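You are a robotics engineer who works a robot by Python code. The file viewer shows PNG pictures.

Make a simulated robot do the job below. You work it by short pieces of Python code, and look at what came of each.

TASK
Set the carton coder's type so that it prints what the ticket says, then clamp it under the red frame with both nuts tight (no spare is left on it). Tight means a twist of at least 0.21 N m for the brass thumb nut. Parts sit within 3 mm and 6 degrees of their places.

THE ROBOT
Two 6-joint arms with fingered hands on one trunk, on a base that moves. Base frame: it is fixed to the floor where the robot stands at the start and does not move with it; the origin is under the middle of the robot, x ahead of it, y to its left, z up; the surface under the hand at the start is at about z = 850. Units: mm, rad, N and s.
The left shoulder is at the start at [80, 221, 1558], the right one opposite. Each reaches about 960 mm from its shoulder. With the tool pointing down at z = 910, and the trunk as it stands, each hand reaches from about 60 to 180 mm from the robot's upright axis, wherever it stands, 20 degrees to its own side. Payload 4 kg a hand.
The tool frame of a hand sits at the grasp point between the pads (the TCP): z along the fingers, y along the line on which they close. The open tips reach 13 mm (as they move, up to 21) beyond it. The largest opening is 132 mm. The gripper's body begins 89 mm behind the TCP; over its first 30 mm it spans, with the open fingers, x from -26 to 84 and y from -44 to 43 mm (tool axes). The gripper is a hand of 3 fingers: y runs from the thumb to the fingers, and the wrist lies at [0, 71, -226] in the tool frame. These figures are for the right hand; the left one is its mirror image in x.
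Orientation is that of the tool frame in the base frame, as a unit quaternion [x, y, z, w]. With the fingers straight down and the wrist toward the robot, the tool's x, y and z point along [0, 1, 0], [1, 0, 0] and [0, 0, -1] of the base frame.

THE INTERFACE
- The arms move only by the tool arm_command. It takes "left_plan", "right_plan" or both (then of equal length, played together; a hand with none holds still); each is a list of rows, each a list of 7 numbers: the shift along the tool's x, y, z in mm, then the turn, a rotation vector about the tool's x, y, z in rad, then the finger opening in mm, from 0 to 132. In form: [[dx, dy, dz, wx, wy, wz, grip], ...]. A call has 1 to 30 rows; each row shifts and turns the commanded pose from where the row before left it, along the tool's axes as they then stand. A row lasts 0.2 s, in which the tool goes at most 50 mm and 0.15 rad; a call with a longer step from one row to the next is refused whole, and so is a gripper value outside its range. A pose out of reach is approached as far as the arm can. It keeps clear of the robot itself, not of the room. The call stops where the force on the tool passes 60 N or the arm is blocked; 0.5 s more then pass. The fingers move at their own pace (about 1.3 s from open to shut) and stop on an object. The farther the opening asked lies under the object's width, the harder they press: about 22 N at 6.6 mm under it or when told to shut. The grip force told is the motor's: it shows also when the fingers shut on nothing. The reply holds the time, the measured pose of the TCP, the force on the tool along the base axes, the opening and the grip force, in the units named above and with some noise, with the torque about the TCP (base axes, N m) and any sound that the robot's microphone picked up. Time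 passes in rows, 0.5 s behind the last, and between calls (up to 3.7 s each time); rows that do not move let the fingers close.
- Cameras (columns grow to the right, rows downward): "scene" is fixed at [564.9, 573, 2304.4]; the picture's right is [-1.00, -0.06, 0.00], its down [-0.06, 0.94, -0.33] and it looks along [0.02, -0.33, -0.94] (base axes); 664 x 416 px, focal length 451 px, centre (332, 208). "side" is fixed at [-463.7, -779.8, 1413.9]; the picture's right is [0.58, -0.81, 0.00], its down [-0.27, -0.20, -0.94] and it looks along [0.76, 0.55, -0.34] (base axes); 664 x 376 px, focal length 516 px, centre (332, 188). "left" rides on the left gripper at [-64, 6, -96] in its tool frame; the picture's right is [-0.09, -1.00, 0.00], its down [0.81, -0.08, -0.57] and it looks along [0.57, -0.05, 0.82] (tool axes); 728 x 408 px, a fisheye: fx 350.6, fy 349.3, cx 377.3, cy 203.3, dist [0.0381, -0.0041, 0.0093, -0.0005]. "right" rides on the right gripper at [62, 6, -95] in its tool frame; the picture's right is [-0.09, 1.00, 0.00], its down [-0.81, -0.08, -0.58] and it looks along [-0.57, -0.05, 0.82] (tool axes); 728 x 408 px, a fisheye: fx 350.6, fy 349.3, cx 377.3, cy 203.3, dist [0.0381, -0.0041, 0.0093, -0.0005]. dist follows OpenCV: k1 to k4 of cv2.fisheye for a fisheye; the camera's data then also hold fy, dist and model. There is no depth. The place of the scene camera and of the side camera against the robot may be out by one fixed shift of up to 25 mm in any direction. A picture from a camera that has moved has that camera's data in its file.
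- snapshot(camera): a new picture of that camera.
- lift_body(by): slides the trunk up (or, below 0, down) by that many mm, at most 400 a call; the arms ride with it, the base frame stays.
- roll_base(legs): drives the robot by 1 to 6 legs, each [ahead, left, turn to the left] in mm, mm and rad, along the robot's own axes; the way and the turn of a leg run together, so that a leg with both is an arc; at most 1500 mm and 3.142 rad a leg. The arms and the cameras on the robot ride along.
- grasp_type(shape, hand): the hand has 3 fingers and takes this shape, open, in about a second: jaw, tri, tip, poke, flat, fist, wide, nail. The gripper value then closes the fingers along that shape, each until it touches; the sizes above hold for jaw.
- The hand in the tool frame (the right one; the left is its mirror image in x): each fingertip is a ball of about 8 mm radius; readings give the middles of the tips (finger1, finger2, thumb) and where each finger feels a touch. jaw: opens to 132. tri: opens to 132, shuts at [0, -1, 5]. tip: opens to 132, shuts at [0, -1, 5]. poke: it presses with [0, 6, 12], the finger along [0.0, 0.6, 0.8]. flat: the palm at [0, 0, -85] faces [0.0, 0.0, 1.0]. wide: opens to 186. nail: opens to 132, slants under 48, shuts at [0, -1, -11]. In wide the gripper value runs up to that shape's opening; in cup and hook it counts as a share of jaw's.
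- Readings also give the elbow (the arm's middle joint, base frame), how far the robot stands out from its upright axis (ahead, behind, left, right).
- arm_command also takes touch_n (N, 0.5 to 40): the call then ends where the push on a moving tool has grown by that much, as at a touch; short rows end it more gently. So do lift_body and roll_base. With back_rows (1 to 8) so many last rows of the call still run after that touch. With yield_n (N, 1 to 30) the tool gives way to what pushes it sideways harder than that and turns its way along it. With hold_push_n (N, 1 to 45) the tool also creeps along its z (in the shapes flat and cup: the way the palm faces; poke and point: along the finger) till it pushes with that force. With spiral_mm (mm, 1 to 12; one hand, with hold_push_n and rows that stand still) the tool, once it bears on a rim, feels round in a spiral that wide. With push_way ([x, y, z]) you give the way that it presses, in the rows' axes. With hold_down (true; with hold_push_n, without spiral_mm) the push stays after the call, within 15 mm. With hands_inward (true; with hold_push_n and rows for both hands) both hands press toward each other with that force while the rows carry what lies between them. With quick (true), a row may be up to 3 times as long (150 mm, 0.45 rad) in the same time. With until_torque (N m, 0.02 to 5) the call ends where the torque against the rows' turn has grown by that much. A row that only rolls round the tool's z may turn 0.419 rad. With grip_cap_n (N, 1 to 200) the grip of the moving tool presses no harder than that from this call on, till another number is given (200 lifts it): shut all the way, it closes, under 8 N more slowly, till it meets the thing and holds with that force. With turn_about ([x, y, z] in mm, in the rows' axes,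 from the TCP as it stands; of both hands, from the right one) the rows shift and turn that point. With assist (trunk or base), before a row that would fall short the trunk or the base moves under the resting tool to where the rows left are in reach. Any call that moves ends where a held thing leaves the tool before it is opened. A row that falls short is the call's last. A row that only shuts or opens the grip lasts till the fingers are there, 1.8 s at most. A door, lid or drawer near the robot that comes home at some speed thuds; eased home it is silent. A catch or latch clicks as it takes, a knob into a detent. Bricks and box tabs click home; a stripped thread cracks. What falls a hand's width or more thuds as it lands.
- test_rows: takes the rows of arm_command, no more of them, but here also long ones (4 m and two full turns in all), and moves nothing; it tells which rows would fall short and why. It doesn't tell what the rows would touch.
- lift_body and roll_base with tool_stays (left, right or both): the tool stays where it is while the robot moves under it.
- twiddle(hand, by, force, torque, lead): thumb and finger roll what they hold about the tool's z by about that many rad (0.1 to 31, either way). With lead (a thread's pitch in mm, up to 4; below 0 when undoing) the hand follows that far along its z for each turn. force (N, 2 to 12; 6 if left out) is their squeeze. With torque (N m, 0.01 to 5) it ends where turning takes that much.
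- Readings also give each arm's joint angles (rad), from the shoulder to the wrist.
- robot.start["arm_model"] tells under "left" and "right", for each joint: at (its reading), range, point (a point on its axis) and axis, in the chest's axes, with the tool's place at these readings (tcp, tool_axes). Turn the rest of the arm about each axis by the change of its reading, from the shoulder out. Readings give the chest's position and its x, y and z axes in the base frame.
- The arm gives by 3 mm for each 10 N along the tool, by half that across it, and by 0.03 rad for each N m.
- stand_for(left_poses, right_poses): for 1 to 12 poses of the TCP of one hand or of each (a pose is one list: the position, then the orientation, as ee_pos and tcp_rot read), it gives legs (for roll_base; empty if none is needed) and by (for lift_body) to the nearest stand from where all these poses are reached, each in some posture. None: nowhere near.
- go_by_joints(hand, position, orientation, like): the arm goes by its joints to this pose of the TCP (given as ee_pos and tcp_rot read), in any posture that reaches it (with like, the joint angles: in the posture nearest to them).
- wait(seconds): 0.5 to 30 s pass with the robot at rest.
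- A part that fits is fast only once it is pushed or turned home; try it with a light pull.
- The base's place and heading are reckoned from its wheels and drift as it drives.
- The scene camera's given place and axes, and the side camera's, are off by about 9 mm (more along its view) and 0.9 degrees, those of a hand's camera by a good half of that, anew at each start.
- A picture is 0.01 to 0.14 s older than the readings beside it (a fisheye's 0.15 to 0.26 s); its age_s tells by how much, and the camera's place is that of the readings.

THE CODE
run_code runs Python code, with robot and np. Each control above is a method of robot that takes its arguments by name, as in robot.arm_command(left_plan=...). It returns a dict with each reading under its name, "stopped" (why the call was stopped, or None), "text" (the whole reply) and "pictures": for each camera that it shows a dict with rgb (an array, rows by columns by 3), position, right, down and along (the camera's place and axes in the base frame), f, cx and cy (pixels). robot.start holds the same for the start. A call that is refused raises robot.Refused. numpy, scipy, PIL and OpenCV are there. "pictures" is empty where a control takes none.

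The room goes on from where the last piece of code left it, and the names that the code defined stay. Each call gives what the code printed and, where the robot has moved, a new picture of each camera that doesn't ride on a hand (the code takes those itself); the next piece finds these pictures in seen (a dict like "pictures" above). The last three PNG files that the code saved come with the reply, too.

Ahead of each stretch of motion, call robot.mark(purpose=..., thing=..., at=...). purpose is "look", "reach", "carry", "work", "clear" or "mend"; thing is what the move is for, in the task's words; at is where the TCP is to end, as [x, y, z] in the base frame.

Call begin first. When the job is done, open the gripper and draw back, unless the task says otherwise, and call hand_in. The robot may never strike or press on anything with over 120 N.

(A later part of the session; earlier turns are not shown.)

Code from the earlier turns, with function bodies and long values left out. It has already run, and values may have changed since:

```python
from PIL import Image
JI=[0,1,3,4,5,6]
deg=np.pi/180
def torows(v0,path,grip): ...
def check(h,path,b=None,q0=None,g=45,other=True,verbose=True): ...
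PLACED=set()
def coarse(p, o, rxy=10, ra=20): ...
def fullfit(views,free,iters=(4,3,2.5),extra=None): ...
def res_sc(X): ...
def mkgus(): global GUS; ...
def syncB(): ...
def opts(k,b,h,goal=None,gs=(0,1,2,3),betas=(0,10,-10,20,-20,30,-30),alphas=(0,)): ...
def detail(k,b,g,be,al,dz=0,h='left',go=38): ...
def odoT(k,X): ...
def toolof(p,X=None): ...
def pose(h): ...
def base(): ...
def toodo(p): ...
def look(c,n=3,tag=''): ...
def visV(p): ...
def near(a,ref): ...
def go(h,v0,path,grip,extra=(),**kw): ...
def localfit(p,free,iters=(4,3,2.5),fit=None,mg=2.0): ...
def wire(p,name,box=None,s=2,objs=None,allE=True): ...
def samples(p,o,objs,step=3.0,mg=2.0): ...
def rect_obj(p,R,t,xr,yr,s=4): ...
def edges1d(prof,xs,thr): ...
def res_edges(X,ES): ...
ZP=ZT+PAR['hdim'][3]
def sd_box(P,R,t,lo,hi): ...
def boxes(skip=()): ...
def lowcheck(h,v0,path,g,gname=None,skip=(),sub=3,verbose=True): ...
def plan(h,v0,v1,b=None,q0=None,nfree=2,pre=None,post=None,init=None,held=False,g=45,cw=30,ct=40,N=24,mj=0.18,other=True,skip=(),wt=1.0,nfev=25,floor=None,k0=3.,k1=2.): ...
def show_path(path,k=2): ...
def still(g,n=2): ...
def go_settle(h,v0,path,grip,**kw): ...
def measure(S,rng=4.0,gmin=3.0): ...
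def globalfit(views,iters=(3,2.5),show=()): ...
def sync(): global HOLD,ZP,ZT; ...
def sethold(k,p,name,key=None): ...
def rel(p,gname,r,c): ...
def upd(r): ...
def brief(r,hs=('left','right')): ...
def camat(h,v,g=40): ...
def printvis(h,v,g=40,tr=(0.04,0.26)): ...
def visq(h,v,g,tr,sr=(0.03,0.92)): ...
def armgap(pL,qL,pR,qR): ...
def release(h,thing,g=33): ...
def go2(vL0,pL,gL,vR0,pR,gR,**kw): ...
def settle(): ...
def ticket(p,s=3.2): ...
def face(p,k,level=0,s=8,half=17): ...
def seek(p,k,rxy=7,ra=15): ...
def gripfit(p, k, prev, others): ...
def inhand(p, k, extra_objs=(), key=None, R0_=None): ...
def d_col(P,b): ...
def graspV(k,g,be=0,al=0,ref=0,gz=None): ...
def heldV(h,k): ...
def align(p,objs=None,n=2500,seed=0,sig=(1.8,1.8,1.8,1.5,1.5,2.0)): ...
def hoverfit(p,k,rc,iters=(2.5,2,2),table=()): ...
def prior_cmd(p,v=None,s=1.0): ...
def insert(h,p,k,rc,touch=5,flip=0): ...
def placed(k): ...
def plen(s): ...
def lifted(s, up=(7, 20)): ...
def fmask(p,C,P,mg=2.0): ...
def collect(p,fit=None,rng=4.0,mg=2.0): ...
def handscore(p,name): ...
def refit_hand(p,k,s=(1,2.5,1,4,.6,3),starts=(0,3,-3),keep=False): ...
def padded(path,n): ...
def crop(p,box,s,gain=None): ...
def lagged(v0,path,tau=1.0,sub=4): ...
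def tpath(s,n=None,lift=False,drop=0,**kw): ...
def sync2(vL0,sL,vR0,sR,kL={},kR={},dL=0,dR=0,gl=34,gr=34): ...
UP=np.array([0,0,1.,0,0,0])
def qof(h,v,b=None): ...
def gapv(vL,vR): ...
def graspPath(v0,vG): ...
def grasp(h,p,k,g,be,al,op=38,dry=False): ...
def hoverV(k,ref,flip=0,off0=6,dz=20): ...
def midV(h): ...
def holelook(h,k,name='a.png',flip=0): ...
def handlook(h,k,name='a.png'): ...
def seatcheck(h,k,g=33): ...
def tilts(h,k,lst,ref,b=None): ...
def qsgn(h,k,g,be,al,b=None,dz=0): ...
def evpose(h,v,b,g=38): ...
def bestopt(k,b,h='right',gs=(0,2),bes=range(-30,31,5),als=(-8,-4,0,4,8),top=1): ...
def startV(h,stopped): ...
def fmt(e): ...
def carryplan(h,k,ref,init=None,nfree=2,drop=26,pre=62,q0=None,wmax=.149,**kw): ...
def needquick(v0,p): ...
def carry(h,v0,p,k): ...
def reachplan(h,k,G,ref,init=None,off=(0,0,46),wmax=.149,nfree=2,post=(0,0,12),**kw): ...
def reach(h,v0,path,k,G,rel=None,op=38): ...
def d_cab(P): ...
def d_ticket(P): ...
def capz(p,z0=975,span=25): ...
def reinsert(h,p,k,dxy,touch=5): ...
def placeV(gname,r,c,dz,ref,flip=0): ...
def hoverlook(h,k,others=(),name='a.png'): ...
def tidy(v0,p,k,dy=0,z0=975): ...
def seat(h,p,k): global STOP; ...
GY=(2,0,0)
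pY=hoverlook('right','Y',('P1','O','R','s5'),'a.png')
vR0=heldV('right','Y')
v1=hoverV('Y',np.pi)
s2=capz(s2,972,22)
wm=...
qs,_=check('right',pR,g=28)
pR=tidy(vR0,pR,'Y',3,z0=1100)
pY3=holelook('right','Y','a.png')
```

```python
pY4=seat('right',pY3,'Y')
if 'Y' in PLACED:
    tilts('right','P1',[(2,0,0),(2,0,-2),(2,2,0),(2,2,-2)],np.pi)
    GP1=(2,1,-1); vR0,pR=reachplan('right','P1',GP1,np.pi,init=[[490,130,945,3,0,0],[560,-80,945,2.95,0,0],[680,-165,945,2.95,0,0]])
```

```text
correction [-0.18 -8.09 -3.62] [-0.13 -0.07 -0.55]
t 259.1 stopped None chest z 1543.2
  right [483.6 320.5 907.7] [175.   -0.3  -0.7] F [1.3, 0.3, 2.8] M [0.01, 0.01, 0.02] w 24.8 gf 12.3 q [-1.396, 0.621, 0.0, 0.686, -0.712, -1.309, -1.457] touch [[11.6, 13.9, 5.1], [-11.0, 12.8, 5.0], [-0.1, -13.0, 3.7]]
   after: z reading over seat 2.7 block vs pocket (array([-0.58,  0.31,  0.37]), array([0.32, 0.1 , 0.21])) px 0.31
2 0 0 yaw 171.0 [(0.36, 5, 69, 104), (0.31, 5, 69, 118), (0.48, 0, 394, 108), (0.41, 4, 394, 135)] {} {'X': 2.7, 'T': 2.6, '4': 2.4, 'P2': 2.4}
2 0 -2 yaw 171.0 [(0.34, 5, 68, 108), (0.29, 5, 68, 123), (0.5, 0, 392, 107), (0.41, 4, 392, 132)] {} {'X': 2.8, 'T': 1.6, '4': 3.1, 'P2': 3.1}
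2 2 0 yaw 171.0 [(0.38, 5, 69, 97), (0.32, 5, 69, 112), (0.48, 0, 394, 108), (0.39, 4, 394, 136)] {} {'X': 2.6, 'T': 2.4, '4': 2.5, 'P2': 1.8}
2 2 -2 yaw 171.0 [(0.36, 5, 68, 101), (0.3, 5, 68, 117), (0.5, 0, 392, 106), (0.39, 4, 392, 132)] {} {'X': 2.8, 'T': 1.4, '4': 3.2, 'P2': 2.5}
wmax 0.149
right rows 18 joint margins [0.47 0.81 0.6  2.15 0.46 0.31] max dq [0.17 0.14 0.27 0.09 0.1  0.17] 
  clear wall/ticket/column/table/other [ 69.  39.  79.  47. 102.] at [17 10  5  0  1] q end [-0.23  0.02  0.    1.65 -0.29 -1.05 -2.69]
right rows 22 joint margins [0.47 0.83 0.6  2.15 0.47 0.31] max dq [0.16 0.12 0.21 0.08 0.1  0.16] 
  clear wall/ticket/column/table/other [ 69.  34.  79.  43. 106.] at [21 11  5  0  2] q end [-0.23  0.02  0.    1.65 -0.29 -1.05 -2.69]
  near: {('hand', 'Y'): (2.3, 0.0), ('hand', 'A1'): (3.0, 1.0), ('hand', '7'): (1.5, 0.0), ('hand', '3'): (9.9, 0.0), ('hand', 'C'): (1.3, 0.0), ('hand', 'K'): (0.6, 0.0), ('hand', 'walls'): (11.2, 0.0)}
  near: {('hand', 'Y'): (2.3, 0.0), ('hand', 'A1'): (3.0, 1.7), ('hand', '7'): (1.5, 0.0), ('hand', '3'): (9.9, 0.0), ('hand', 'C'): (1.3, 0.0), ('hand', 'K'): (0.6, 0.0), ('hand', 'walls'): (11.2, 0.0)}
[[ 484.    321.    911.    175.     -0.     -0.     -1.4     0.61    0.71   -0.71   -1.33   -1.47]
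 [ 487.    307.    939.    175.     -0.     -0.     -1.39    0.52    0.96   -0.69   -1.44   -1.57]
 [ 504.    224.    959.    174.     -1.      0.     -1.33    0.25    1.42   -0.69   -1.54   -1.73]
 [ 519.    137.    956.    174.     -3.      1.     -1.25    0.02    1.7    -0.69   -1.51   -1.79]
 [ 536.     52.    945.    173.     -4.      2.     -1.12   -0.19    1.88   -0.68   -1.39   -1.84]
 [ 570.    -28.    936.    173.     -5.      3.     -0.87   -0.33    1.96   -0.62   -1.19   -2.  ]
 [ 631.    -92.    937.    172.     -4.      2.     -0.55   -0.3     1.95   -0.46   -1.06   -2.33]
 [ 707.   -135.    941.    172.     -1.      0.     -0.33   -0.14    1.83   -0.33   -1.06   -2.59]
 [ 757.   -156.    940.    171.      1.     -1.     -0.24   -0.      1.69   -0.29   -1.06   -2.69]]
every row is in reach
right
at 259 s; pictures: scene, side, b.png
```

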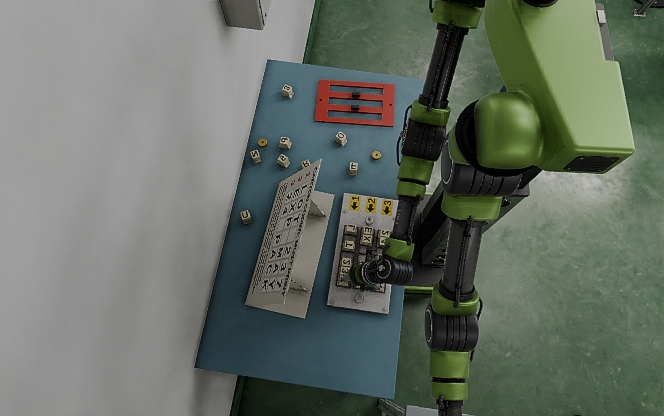

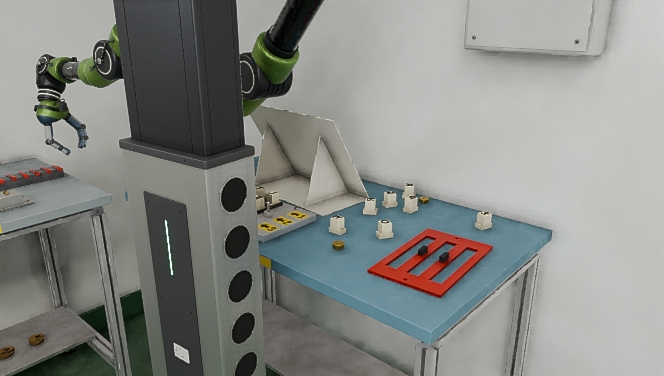

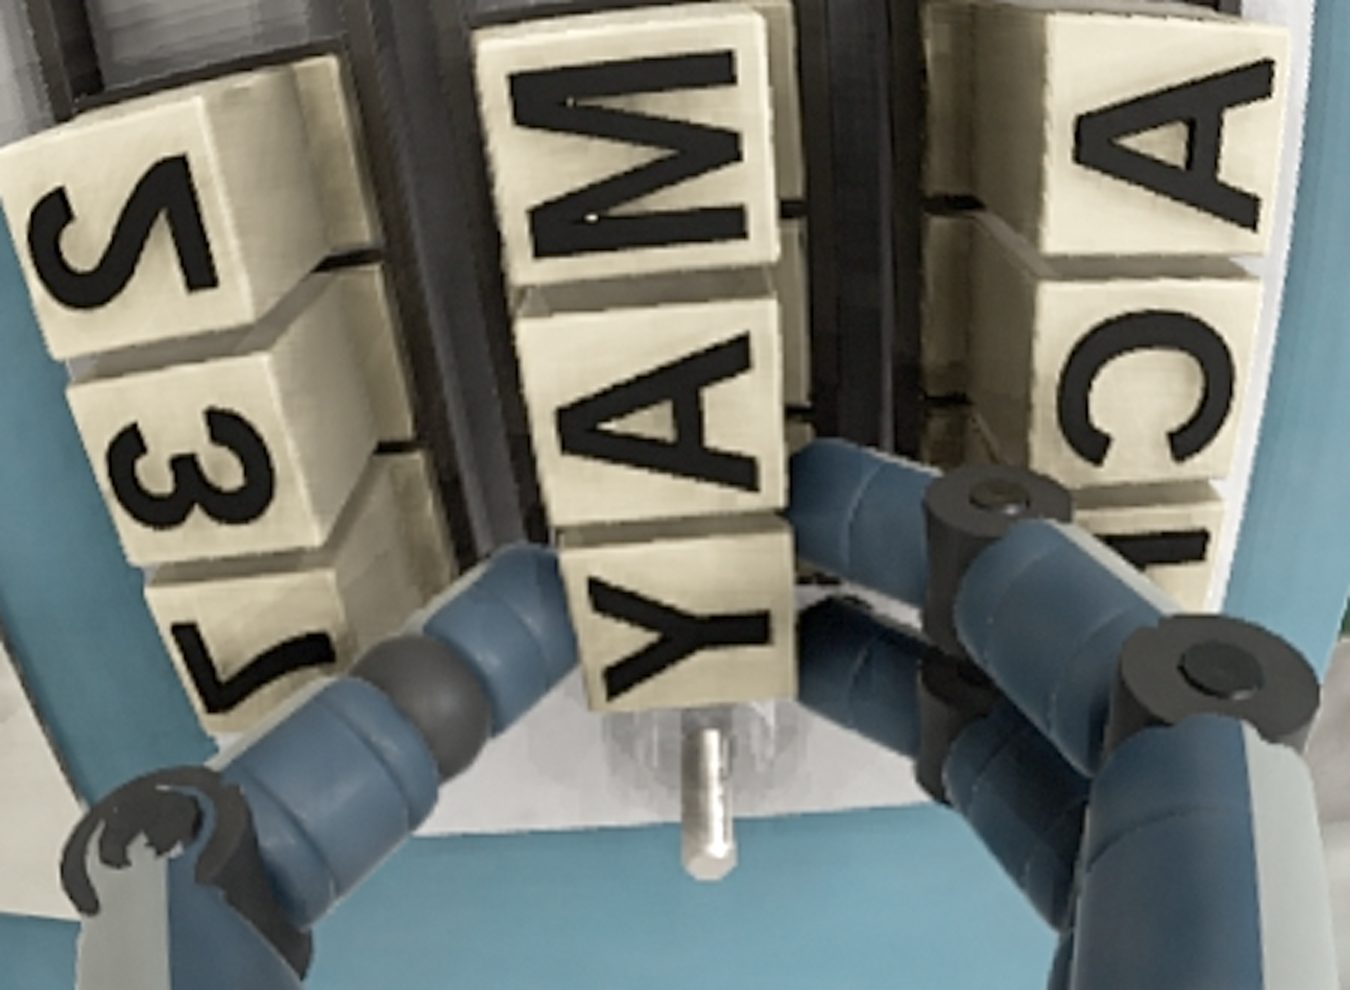

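```python
reach('right',vR0,pR,'P1',GP1,rel='Y')
pQ=hoverlook('right','P1',('R','s5','N'),'a.png'); grasp('right',pQ,'P1',*GP1,dry=True)
```

```text
t 264.1 stopped None chest z 1542.7
  right [ 766.8 -159.3  936.2] [171.6   1.1  -1.1] F [-0.2, 0.7, 0.0] M [-0.01, -0.02, 0.02] w 38.7 gf 0.1 q [-0.23, 0.026, 0.0, 1.639, -0.29, -1.044, -2.698] touch None
    right reading - commanded [ 1.7 -0.1  1.7] [ 0.2  0.1 -0.1]
   P1 score 0.75 shift [0.5 0.5 0. ]
   R score -1000000000.0 shift [0. 0. 0.]
   s5 score 0.77 shift [0.5 3.  0. ]
   N score -1000000000.0 shift [0. 0. 0.]
    ('b', 'b_P1', 0) 121 / 121 median px 0.27 inl 0.85
    ('b', 'b_s5', 0) 92 / 96 median px 0.21 inl 0.77
   P1 [ 765.6 -158.7  -14.9] view [-0.1  1.5 -1.8  0.7 -0.2 -0.1]
   to grasp [ -0.8   0.7 -47.6] [ 0.1  0.1 -0. ]
right rows 5 joint margins [1.63 1.17 0.94 2.54 0.98 0.31] max dq [0.   0.01 0.05 0.01 0.04 0.02] 
  clear wall/ticket/column/table/other [ 68. 103. 133.  25. 394.] at [0 4 0 4 4] q end [-0.23  0.03  0.    1.5  -0.32 -0.92 -2.65]
  near: {('hand', 'P1'): (5.3, 5.0)}
at 265 s; pictures: scene, side, a.png
```

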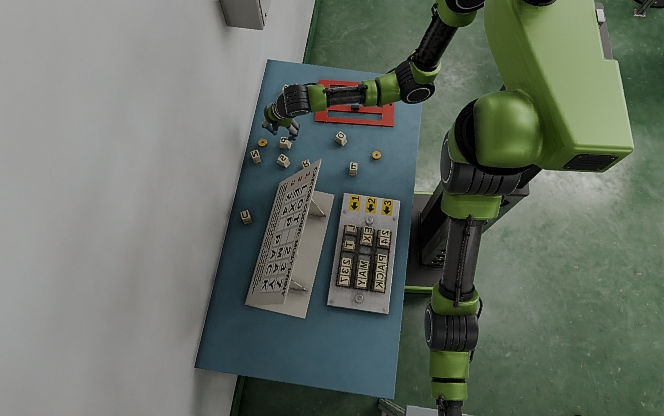

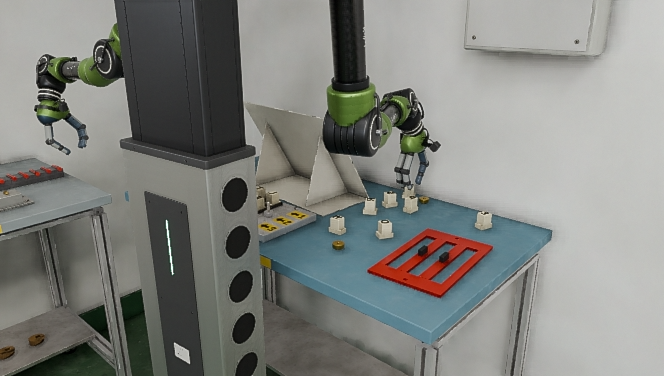

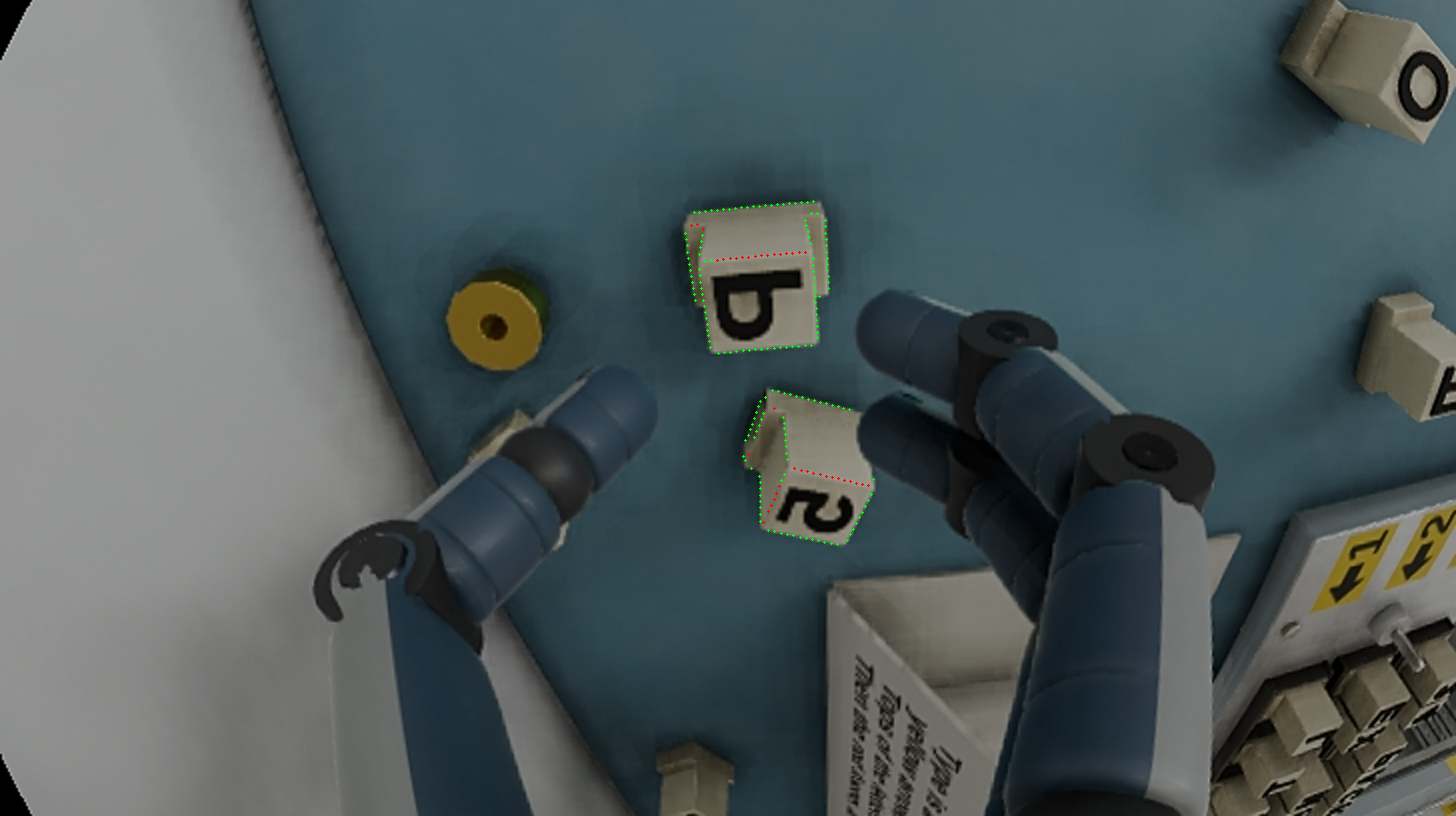

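```python
r=grasp('right',pQ,'P1',*GP1); pQ2=handlook('right','P1')
vR0,pR=carryplan('right','P1',np.pi,init=[[660,-150,970,2.98,0,0],[520,-50,970,3,0,0],[475,110,972,3.03,0,0]]); seatcheck('right','P1',31)
```

```text
to grasp [ -0.8   0.7 -47.6] [ 0.1  0.1 -0. ]
t 266.8 stopped None chest z 1542.7
  right [ 764.8 -161.6  888.7] [171.5   1.1  -1.1] F [-0.15, 0.11, 0.26] M [-0.02, 0.02, 0.0] w 26.4 gf 12.1 q [-0.23, 0.031, 0.0, 1.492, -0.319, -0.908, -2.648] touch [[10.3, 13.8, 4.6], [-11.3, 14.0, 4.0], [-0.1, -12.6, 3.7]]
    ('g', 'g_P1') 292 / 307 median px 0.35 inl 0.79
   in hand P1 [-2.18 -0.39  8.06  0.19  0.68 -0.29] from [-0.05  0.25  7.63]
wmax 0.149
right rows 20 joint margins [0.49 0.8  0.44 2.17 0.37 0.32] max dq [0.17 0.11 0.17 0.09 0.1  0.17] 
  clear wall/ticket/column/table/other [ 70.  40.  72.  32. 157.] at [ 0  7 14  0 14] q end [-1.38  0.23  0.    1.36 -0.67 -1.54 -1.66]
right rows 24 joint margins [0.49 0.81 0.45 2.18 0.38 0.33] max dq [0.17 0.11 0.14 0.08 0.08 0.16] 
  clear wall/ticket/column/table/other [ 70.  35.  72.  28. 165.] at [ 0  8 16  0 16] q end [-1.38  0.23  0.    1.36 -0.67 -1.54 -1.66]
  near: {('load', 'X'): (9.4, 17.0), ('hand', 'X'): (10.3, 20.0), ('load', 'walls'): (9.0, 20.0)}
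  near: {('load', 'X'): (6.7, 17.7), ('load', 'walls'): (9.1, 24.0), ('hand', 'X'): (10.3, 23.7)}
[[ 766.   -159.    896.    171.      1.     -1.     -0.23    0.02    1.53   -0.31   -0.94   -2.66]
 [ 760.   -156.    930.    172.      1.     -1.     -0.24    0.      1.65   -0.3    -1.04   -2.68]
 [ 698.   -128.    985.    172.     -0.      0.     -0.36   -0.14    1.96   -0.34   -1.2    -2.62]
 [ 619.    -88.    993.    173.     -2.      2.     -0.6    -0.31    2.12   -0.46   -1.24   -2.38]
 [ 551.    -32.    976.    174.     -3.      3.     -0.94   -0.35    2.1    -0.63   -1.34   -2.06]
 [ 515.     49.    965.    174.     -2.      2.     -1.18   -0.2     1.95   -0.68   -1.5    -1.88]
 [ 495.    136.    969.    174.     -0.      0.     -1.3     0.03    1.74   -0.69   -1.61   -1.81]
 [ 476.    207.    966.    174.      1.     -1.     -1.38    0.21    1.5    -0.68   -1.63   -1.74]
 [ 474.    213.    946.    174.      1.     -1.     -1.38    0.23    1.42   -0.67   -1.59   -1.7 ]
 [ 474.    213.    930.    174.      1.     -1.     -1.38    0.23    1.37   -0.67   -1.55   -1.67]]
every row is in reach
right 
   at the seat {('hand', 'X'): (2.6, 1.0), ('hand', 'T'): (2.4, 1.0), ('hand', '4'): (2.5, 1.0), ('hand', 'P2'): (3.3, 1.0)}
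at 267 s; pictures: scene, side, a.png
```

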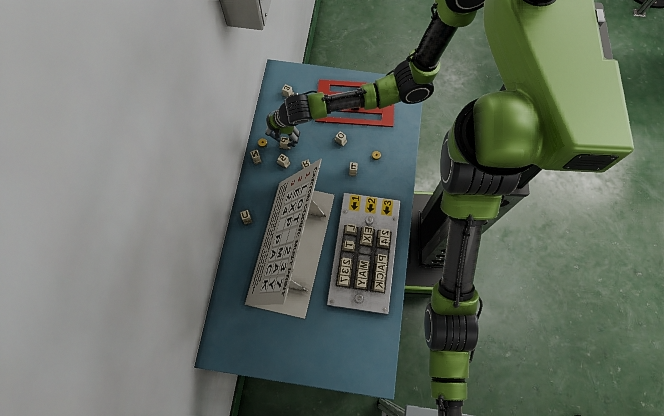

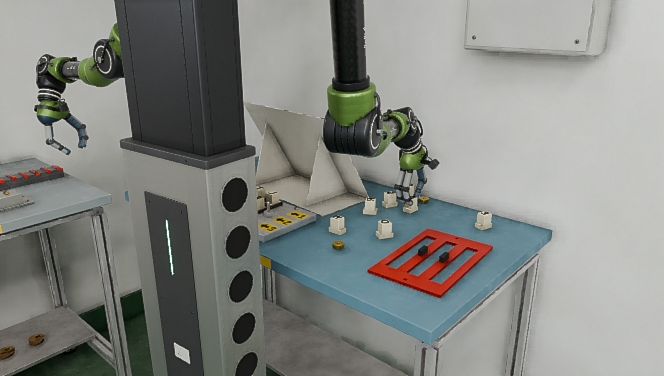

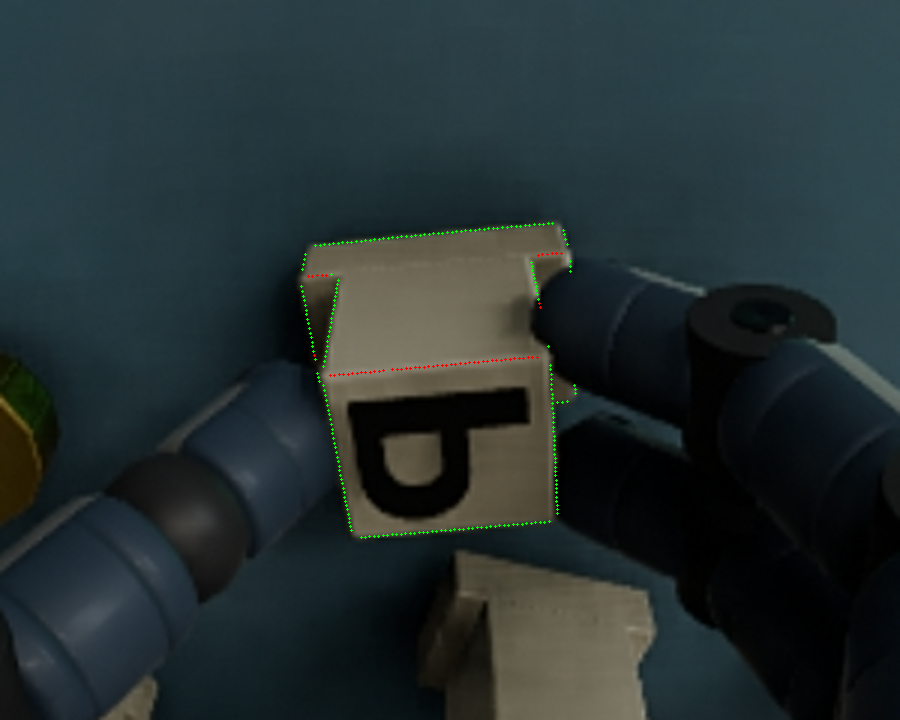

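```python
pR=tidy(vR0,pR,'P1',3)
carry('right',vR0,pR,'P1'); pQ3=holelook('right','P1','a.png'); seatcheck('right','P1',31)
```

```text
right rows 20 joint margins [0.48 0.8  0.44 2.17 0.37 0.32] max dq [0.17 0.11 0.17 0.09 0.1  0.16] 
  clear wall/ticket/column/table/other [ 70.  40.  72.  32. 154.] at [ 0  7 14  0 14] q end [-1.38  0.23  0.    1.36 -0.67 -1.54 -1.66]
  near: {('load', 'X'): (9.4, 23.0), ('load', 'walls'): (9.1, 24.0), ('hand', 'X'): (10.3, 24.0)}
every row is in reach
t 271.2 stopped None chest z 1542.8
  right [472.3 213.  927.4] [174.2   0.6  -1.2] F [0.8, -1.0, 0.2] M [0.02, -0.01, -0.01] w 24.5 gf 12.3 q [-1.377, 0.234, 0.0, 1.353, -0.677, -1.534, -1.655] touch [[11.3, 14.0, 4.3], [-11.6, 13.0, 4.6], [-0.8, -13.1, 2.7]]
    right reading - commanded [-1.7 -0.1  0.8] [-0.3  0.1  0. ]
   align (array([-0.6,  0.9, -3. ,  0.3,  0.1, -0. ]), 12.6)
   ['hold 165/326 0.43', 'b_M 62/72 0.44', 'b_A1 44/57 0.47', 'b_E 92/98 0.29', 'b_K 32/35 0.50', 'b_3 53/72 0.28', 'b_2a 70/75 0.26', 'b_Y 45/46 0.28', 'b_T 98/103 0.25', 'b_L 122/124 0.24', 'b_7 52/58 0.36', 'b_C 13/32 0.40', 'b_X 109/123 0.44', 'b_4 112/125 0.27', 'b_2b 31/36 0.30', 'g_P1 241/251 0.48']
   view [-1.   0.7 -2.5 -0.5 -1.3 -0.7] hand [-2.51 -0.46  7.89  2.17  0.79  0.27] block vs pocket (array([-0.94,  5.76, 17.97]), array([-0.32, -1.34, -0.66]))
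   at the seat {('hand', 'X'): (2.6, 1.0), ('hand', 'T'): (1.8, 1.0), ('hand', '4'): (3.5, 1.0), ('hand', 'P2'): (4.0, 1.0)}
at 272 s; pictures: scene, side, a.png
```

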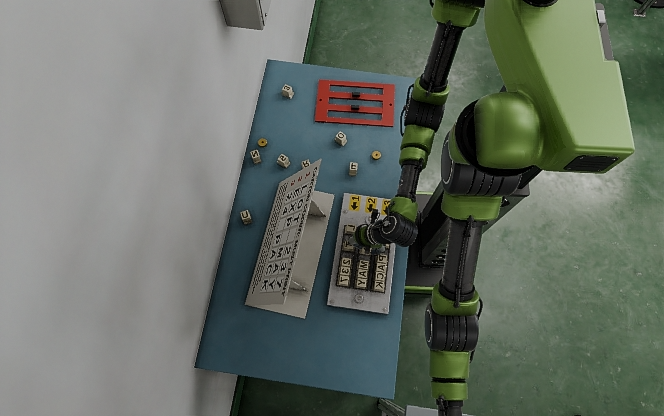

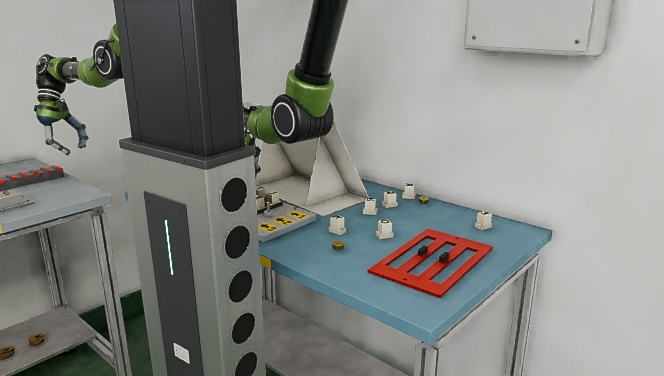

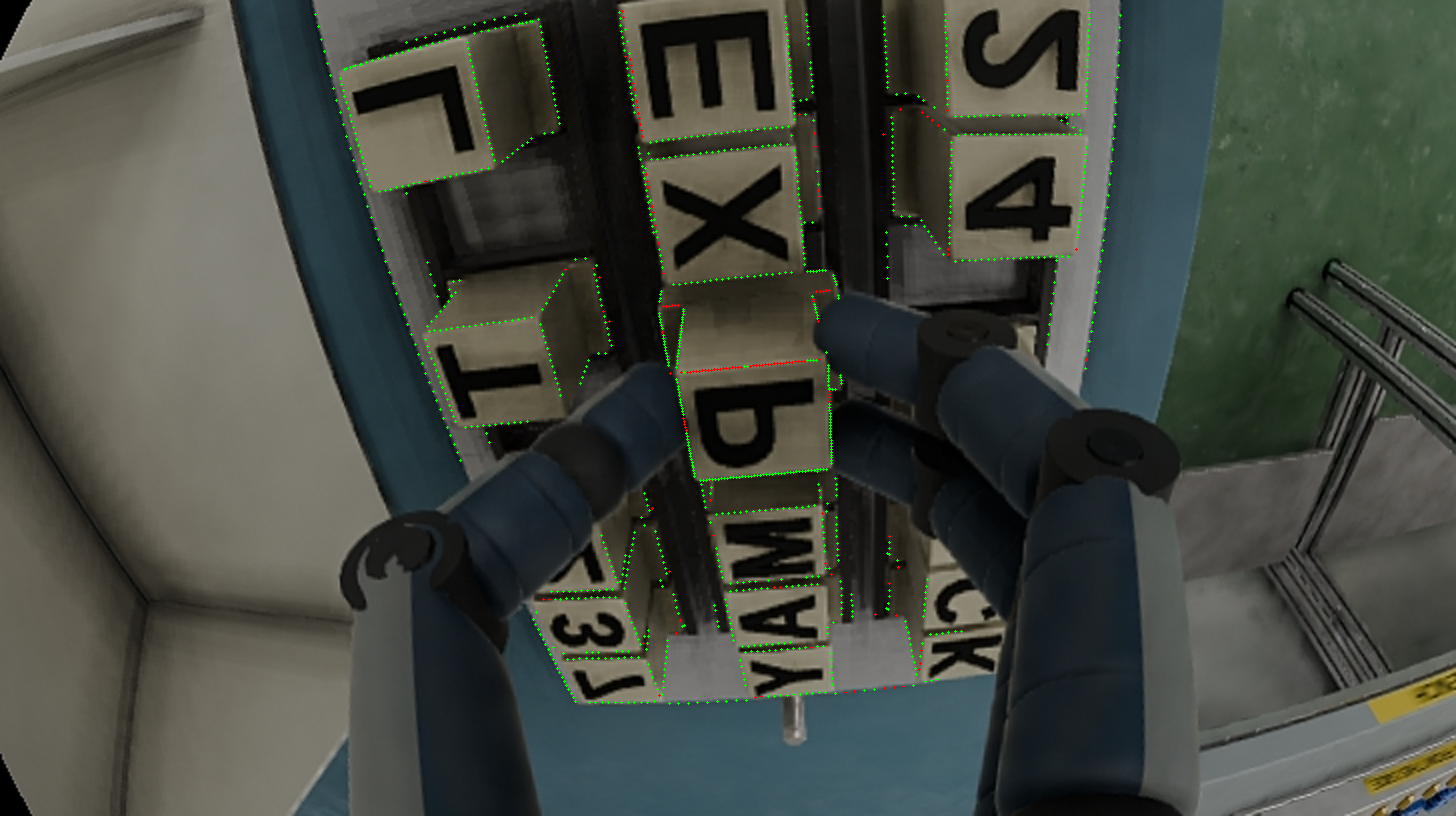

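```python
pQ4=seat('right',pQ3,'P1')
if 'P1' in PLACED:
    seek(pQ,'O'); syncB(); tilts('right','O',[(2,0,0),(2,0,-3),(2,0,-5)],np.pi)
    GO=(2,0,-3); vR0,pR=reachplan('right','O',GO,np.pi)
```

```text
correction [ 1.3  -5.78 -3.97] [ 0.67 -0.32 -1.34]
t 273.5 stopped None chest z 1542.8
  right [473.2 205.8 908.4] [174.7   0.4  -2.4] F [0.1, 1.1, 2.2] M [0.02, -0.01, -0.01] w 24.5 gf 11.8 q [-1.363, 0.22, 0.0, 1.319, -0.654, -1.48, -1.646] touch [[10.9, 13.0, 5.0], [-10.8, 13.1, 5.7], [-0.7, -14.0, 3.0]]
   after: z reading over seat 2.0 block vs pocket (array([-0.37, -0.28,  0.32]), array([-0.02,  0.05, -0.  ])) px 0.45
   O score 0.67 shift [-2.  -0.8  0. ]
2 0 0 yaw 145.0 [(0.65, 2, 268, 138), (0.49, 2, 268, 140), (0.59, 4, 340, 61), (0.47, 4, 340, 83)] {} {'X': 1.7, 'P1': 2.4, 'E': 2.7, 'T': 2.7, 'L': 3.6}
2 0 -3 yaw 145.0 [(0.65, 2, 265, 137), (0.49, 2, 265, 140), (0.59, 4, 337, 60), (0.47, 4, 337, 78)] {} {'X': 2.8, 'P1': 3.4, 'E': 3.7, 'T': 2.9, 'L': 3.8}
2 0 -5 yaw 145.0 [(0.65, 2, 264, 136), (0.5, 2, 264, 140), (0.59, 4, 336, 59), (0.47, 4, 336, 75)] {} {'X': 3.2, 'P1': 3.9, 'E': 4.3, 'T': 3.0, 'L': 3.9}
wmax 0.149
right rows 14 joint margins [0.5  0.71 0.49 2.21 0.38 0.93] max dq [0.15 0.09 0.14 0.02 0.07 0.08] 
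  clear wall/ticket/column/table/other [266.  54.  73.  48. 186.] at [13  7  1  0  1] q end [-0.37 -0.44  0.    2.06 -0.55 -1.28 -2.08]
right rows 18 joint margins [0.5  0.71 0.49 2.21 0.38 0.93] max dq [0.14 0.08 0.11 0.02 0.06 0.07] 
  clear wall/ticket/column/table/other [266.  53.  73.  44. 189.] at [17  8  1  0  2] q end [-0.37 -0.44  0.    2.06 -0.55 -1.28 -2.08]
  near: {('hand', 'X'): (2.6, 1.0), ('hand', 'P1'): (2.4, 0.0), ('hand', 'T'): (0.9, 0.0), ('hand', '4'): (2.6, 0.0), ('hand', 'P2'): (3.1, 0.0)}
  near: {('hand', 'X'): (2.6, 1.3), ('hand', 'P1'): (2.4, 0.0), ('hand', 'T'): (0.9, 0.0), ('hand', '4'): (2.6, 0.0), ('hand', 'P2'): (3.1, 0.0)}
[[ 473.    207.    912.    175.      1.     -2.     -1.36    0.21    1.34   -0.65   -1.5    -1.66]
 [ 477.    192.    937.    174.      1.     -2.     -1.35    0.17    1.47   -0.65   -1.57   -1.7 ]
 [ 497.    112.    946.    167.      0.     -2.     -1.26   -0.01    1.71   -0.66   -1.63   -1.73]
 [ 517.     31.    943.    161.      0.     -2.     -1.12   -0.17    1.87   -0.65   -1.6    -1.75]
 [ 536.    -50.    942.    155.      0.     -2.     -0.91   -0.31    1.99   -0.64   -1.53   -1.81]
 [ 556.   -131.    943.    149.      0.     -3.     -0.63   -0.41    2.07   -0.6    -1.4    -1.95]
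 [ 569.   -181.    940.    145.      0.     -3.     -0.41   -0.44    2.08   -0.56   -1.31   -2.06]]
every row is in reach
right
at 274 s; pictures: scene, side, b.png
```

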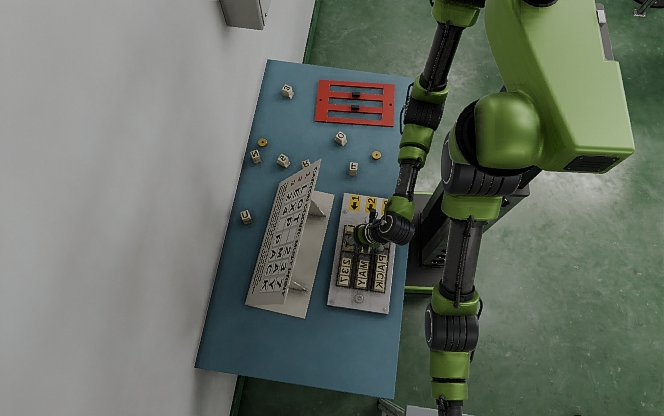

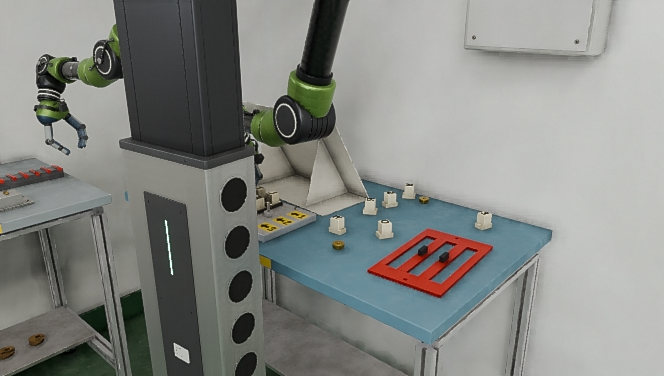

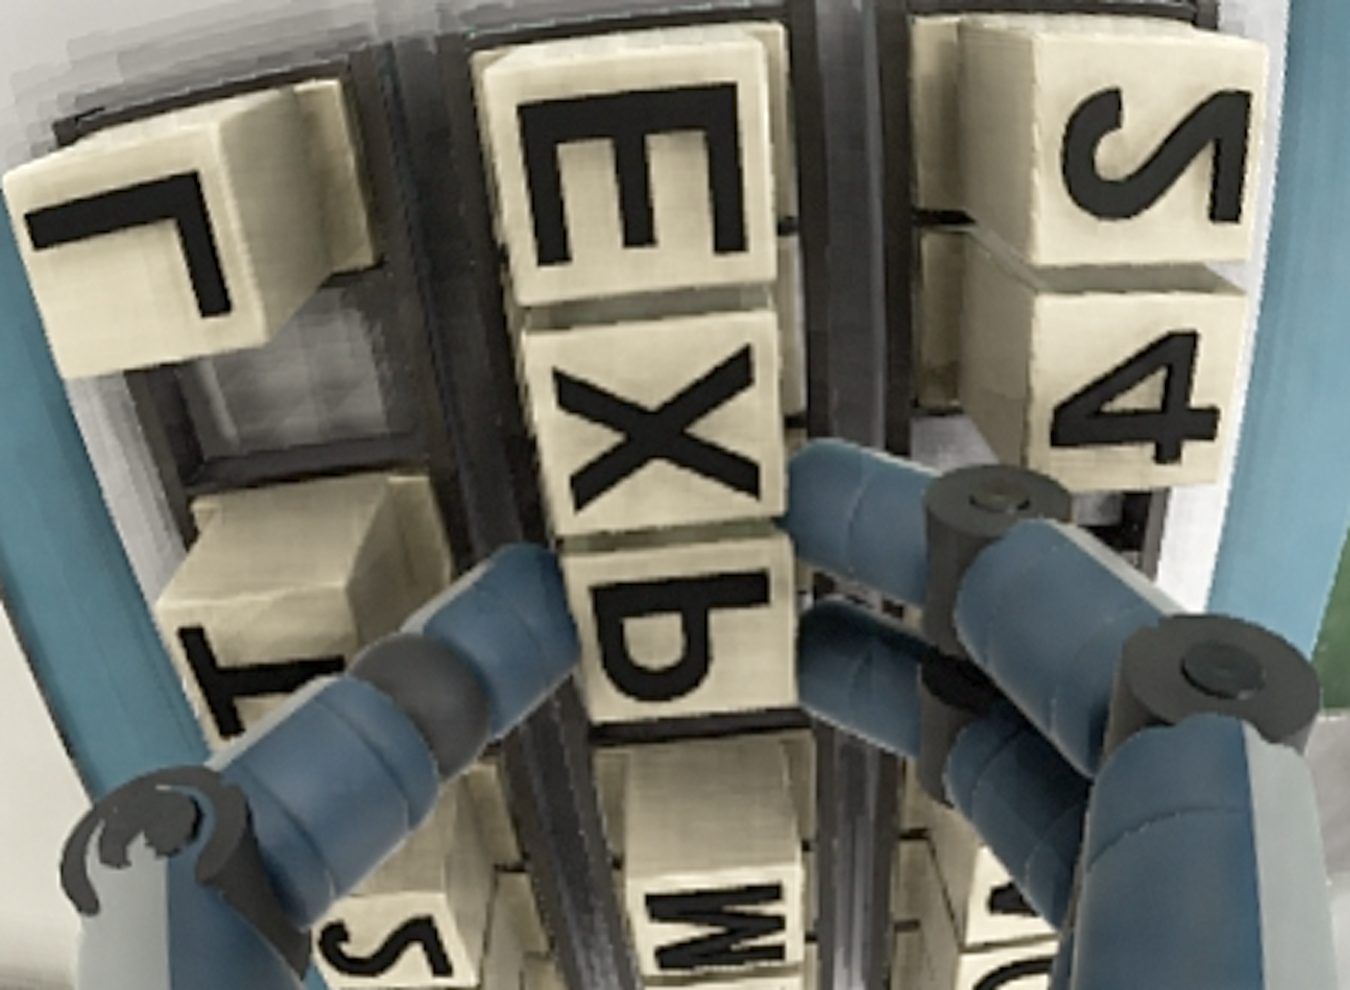

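```python
reach('right',vR0,pR,'O',GO,rel='P1')
pO=hoverlook('right','O',('R','F','s5'),'a.png'); f=face(pO,'O',s=18,half=15); Image.fromarray(np.hstack([f,f[::-1,::-1]])).save('b.png'); grasp('right',pO,'O',*GO,dry=True)
```

```text
t 278.1 stopped None chest z 1542.7
  right [ 572.  -189.3  931.8] [145.1  -0.1  -3.3] F [-0.2, 0.4, 0.0] M [0.01, -0.01, 0.04] w 38.1 gf 0.1 q [-0.375, -0.429, 0.0, 2.039, -0.548, -1.271, -2.08] touch None
    right reading - commanded [ 1.5 -0.4 -2. ] [ 0.6  0.  -0.4]
   O score 0.72 shift [ 1.8 -0.8  0. ]
   R score 0.61 shift [ 1.8 -0.8  0. ]
   F score -1000000000.0 shift [0. 0. 0.]
   s5 score 0.74 shift [ 1.8 -2.   0. ]
    ('b', 'b_O', 0) 122 / 123 median px 0.26 inl 0.82
    ('b', 'b_R', 0) 75 / 84 median px 0.28 inl 0.92
    ('b', 'b_s5', 0) 50 / 54 median px 0.23 inl 0.94
   O [ 571.4 -189.5  -62.2] view [-0.8 -0.7  0.   0.8 -0.8 -1.6]
   to grasp [ -0.2  -0.7 -44.1] [-0.4  0.   0.3]
right rows 5 joint margins [1.49 0.72 0.53 2.28 0.74 0.94] max dq [0.   0.01 0.05 0.01 0.03 0.03] 
  clear wall/ticket/column/table/other [264. 137. 102.  24. 408.] at [0 2 4 4 4] q end [-0.38 -0.42  0.    1.91 -0.58 -1.18 -2.  ]
  near: {('hand', 'O'): (5.2, 3.7)}
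at 279 s; pictures: scene, side, a.png, b.png
```

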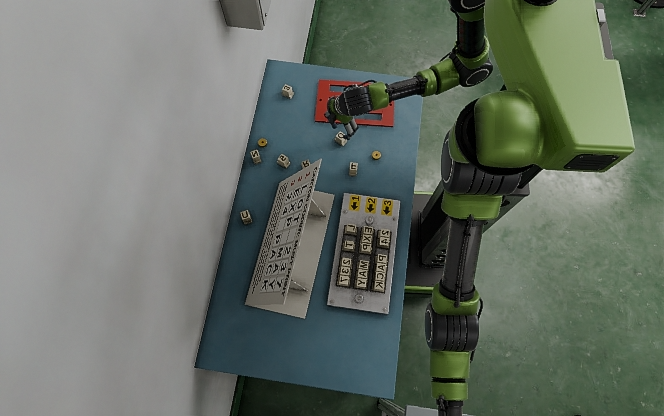

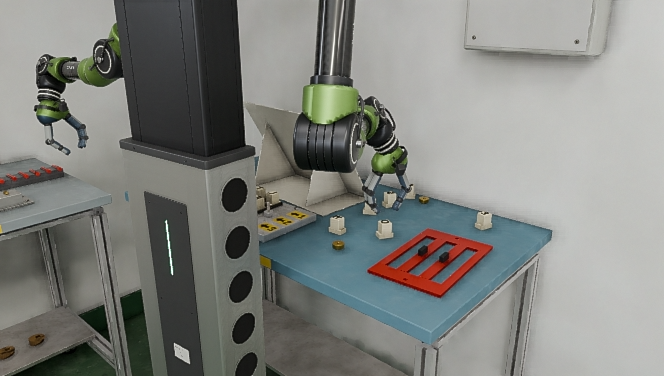

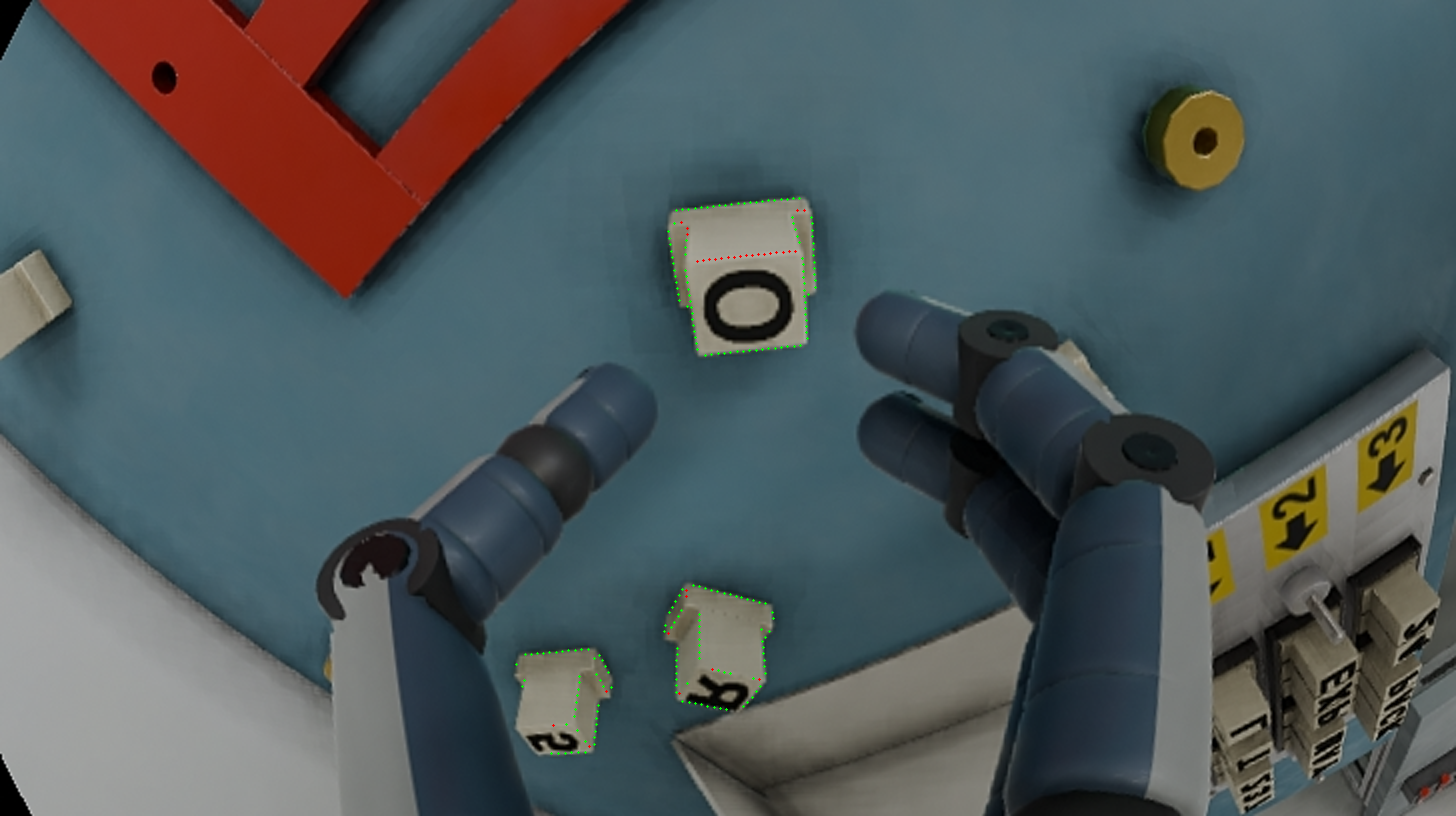

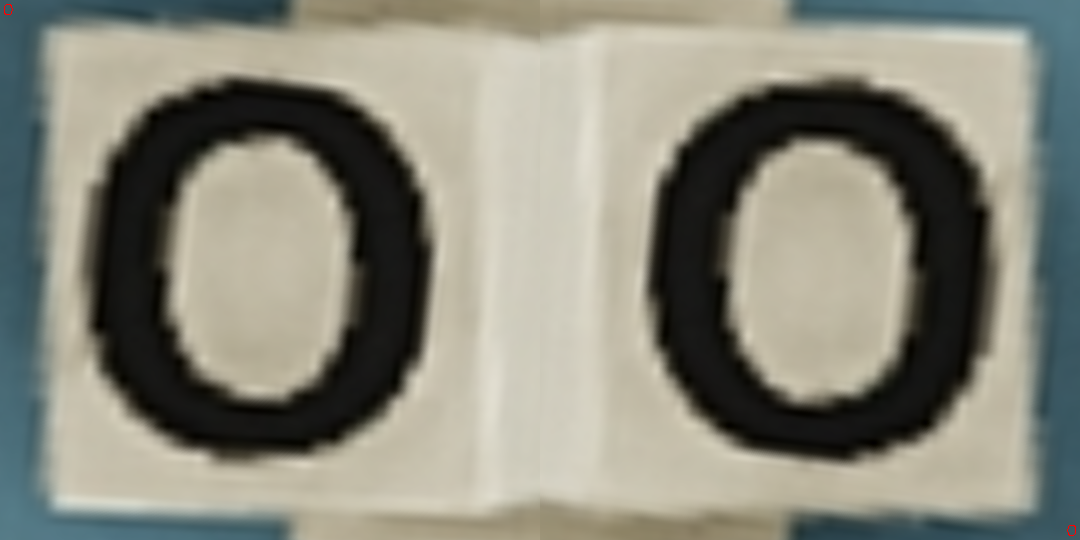

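```python
r=grasp('right',pO,'O',*GO); pO2=handlook('right','O')
vR0,pR=carryplan('right','O',np.pi); seatcheck('right','O',31)
```

```text
to grasp [ -0.2  -0.7 -44.1] [-0.4  0.   0.3]
t 280.9 stopped None chest z 1542.7
  right [ 572.9 -189.   889.7] [144.7   0.   -3. ] F [0.08, 0.06, 0.11] M [0.02, 0.01, 0.01] w 25.7 gf 12.2 q [-0.375, -0.415, 0.0, 1.904, -0.581, -1.168, -1.998] touch [[11.9, 13.7, 3.8], [-11.2, 13.9, 4.0], [-0.8, -13.2, 2.9]]
    ('g', 'g_O') 283 / 308 median px 0.34 inl 0.82
   in hand O [-0.2  -0.3   7.93  1.77  0.51  0.05] from [0.   0.15 7.37]
wmax 0.149
right rows 14 joint margins [0.65 0.72 0.34 2.17 0.19 0.97] max dq [0.14 0.08 0.14 0.04 0.15 0.05] 
  clear wall/ticket/column/table/other [266.  42.  86.  32. 207.] at [ 0  8 12  0 12] q end [-1.22  0.16  0.    1.54 -0.6  -1.53 -1.85]
right rows 18 joint margins [0.65 0.72 0.36 2.18 0.22 0.97] max dq [0.13 0.08 0.12 0.03 0.14 0.04] 
  clear wall/ticket/column/table/other [266.  38.  86.  28. 210.] at [ 0  8 13  0 17] q end [-1.22  0.16  0.    1.54 -0.6  -1.53 -1.85]
  near: {('load', 'T'): (8.3, 14.0), ('load', 'L'): (8.7, 14.0)}
  near: {('load', 'L'): (8.8, 18.0), ('load', 'T'): (8.5, 18.0)}
[[ 572.   -190.    895.    144.      0.     -3.     -0.38   -0.43    1.94   -0.58   -1.19   -2.01]
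 [ 570.   -182.    929.    145.      0.     -3.     -0.42   -0.44    2.04   -0.57   -1.29   -2.04]
 [ 555.   -125.    996.    147.      0.     -2.     -0.67   -0.38    2.2    -0.62   -1.58   -1.98]
 [ 539.    -46.   1031.    151.      1.     -2.     -0.94   -0.24    2.19   -0.69   -1.81   -1.91]
 [ 531.     34.    994.    157.      1.     -2.     -1.09   -0.11    1.96   -0.68   -1.77   -1.81]
 [ 528.    117.    965.    166.      1.     -3.     -1.18    0.05    1.71   -0.64   -1.64   -1.81]
 [ 525.    172.    963.    174.     -0.     -4.     -1.22    0.16    1.57   -0.6    -1.56   -1.86]]
every row is in reach
right 
   at the seat {('hand', 'X'): (3.6, 1.0), ('hand', 'P1'): (4.2, 1.0), ('hand', 'E'): (4.6, 1.0), ('hand', 'T'): (2.7, 1.0), ('hand', 'L'): (3.6, 0.7)}
at 281 s; pictures: scene, side, a.png
```

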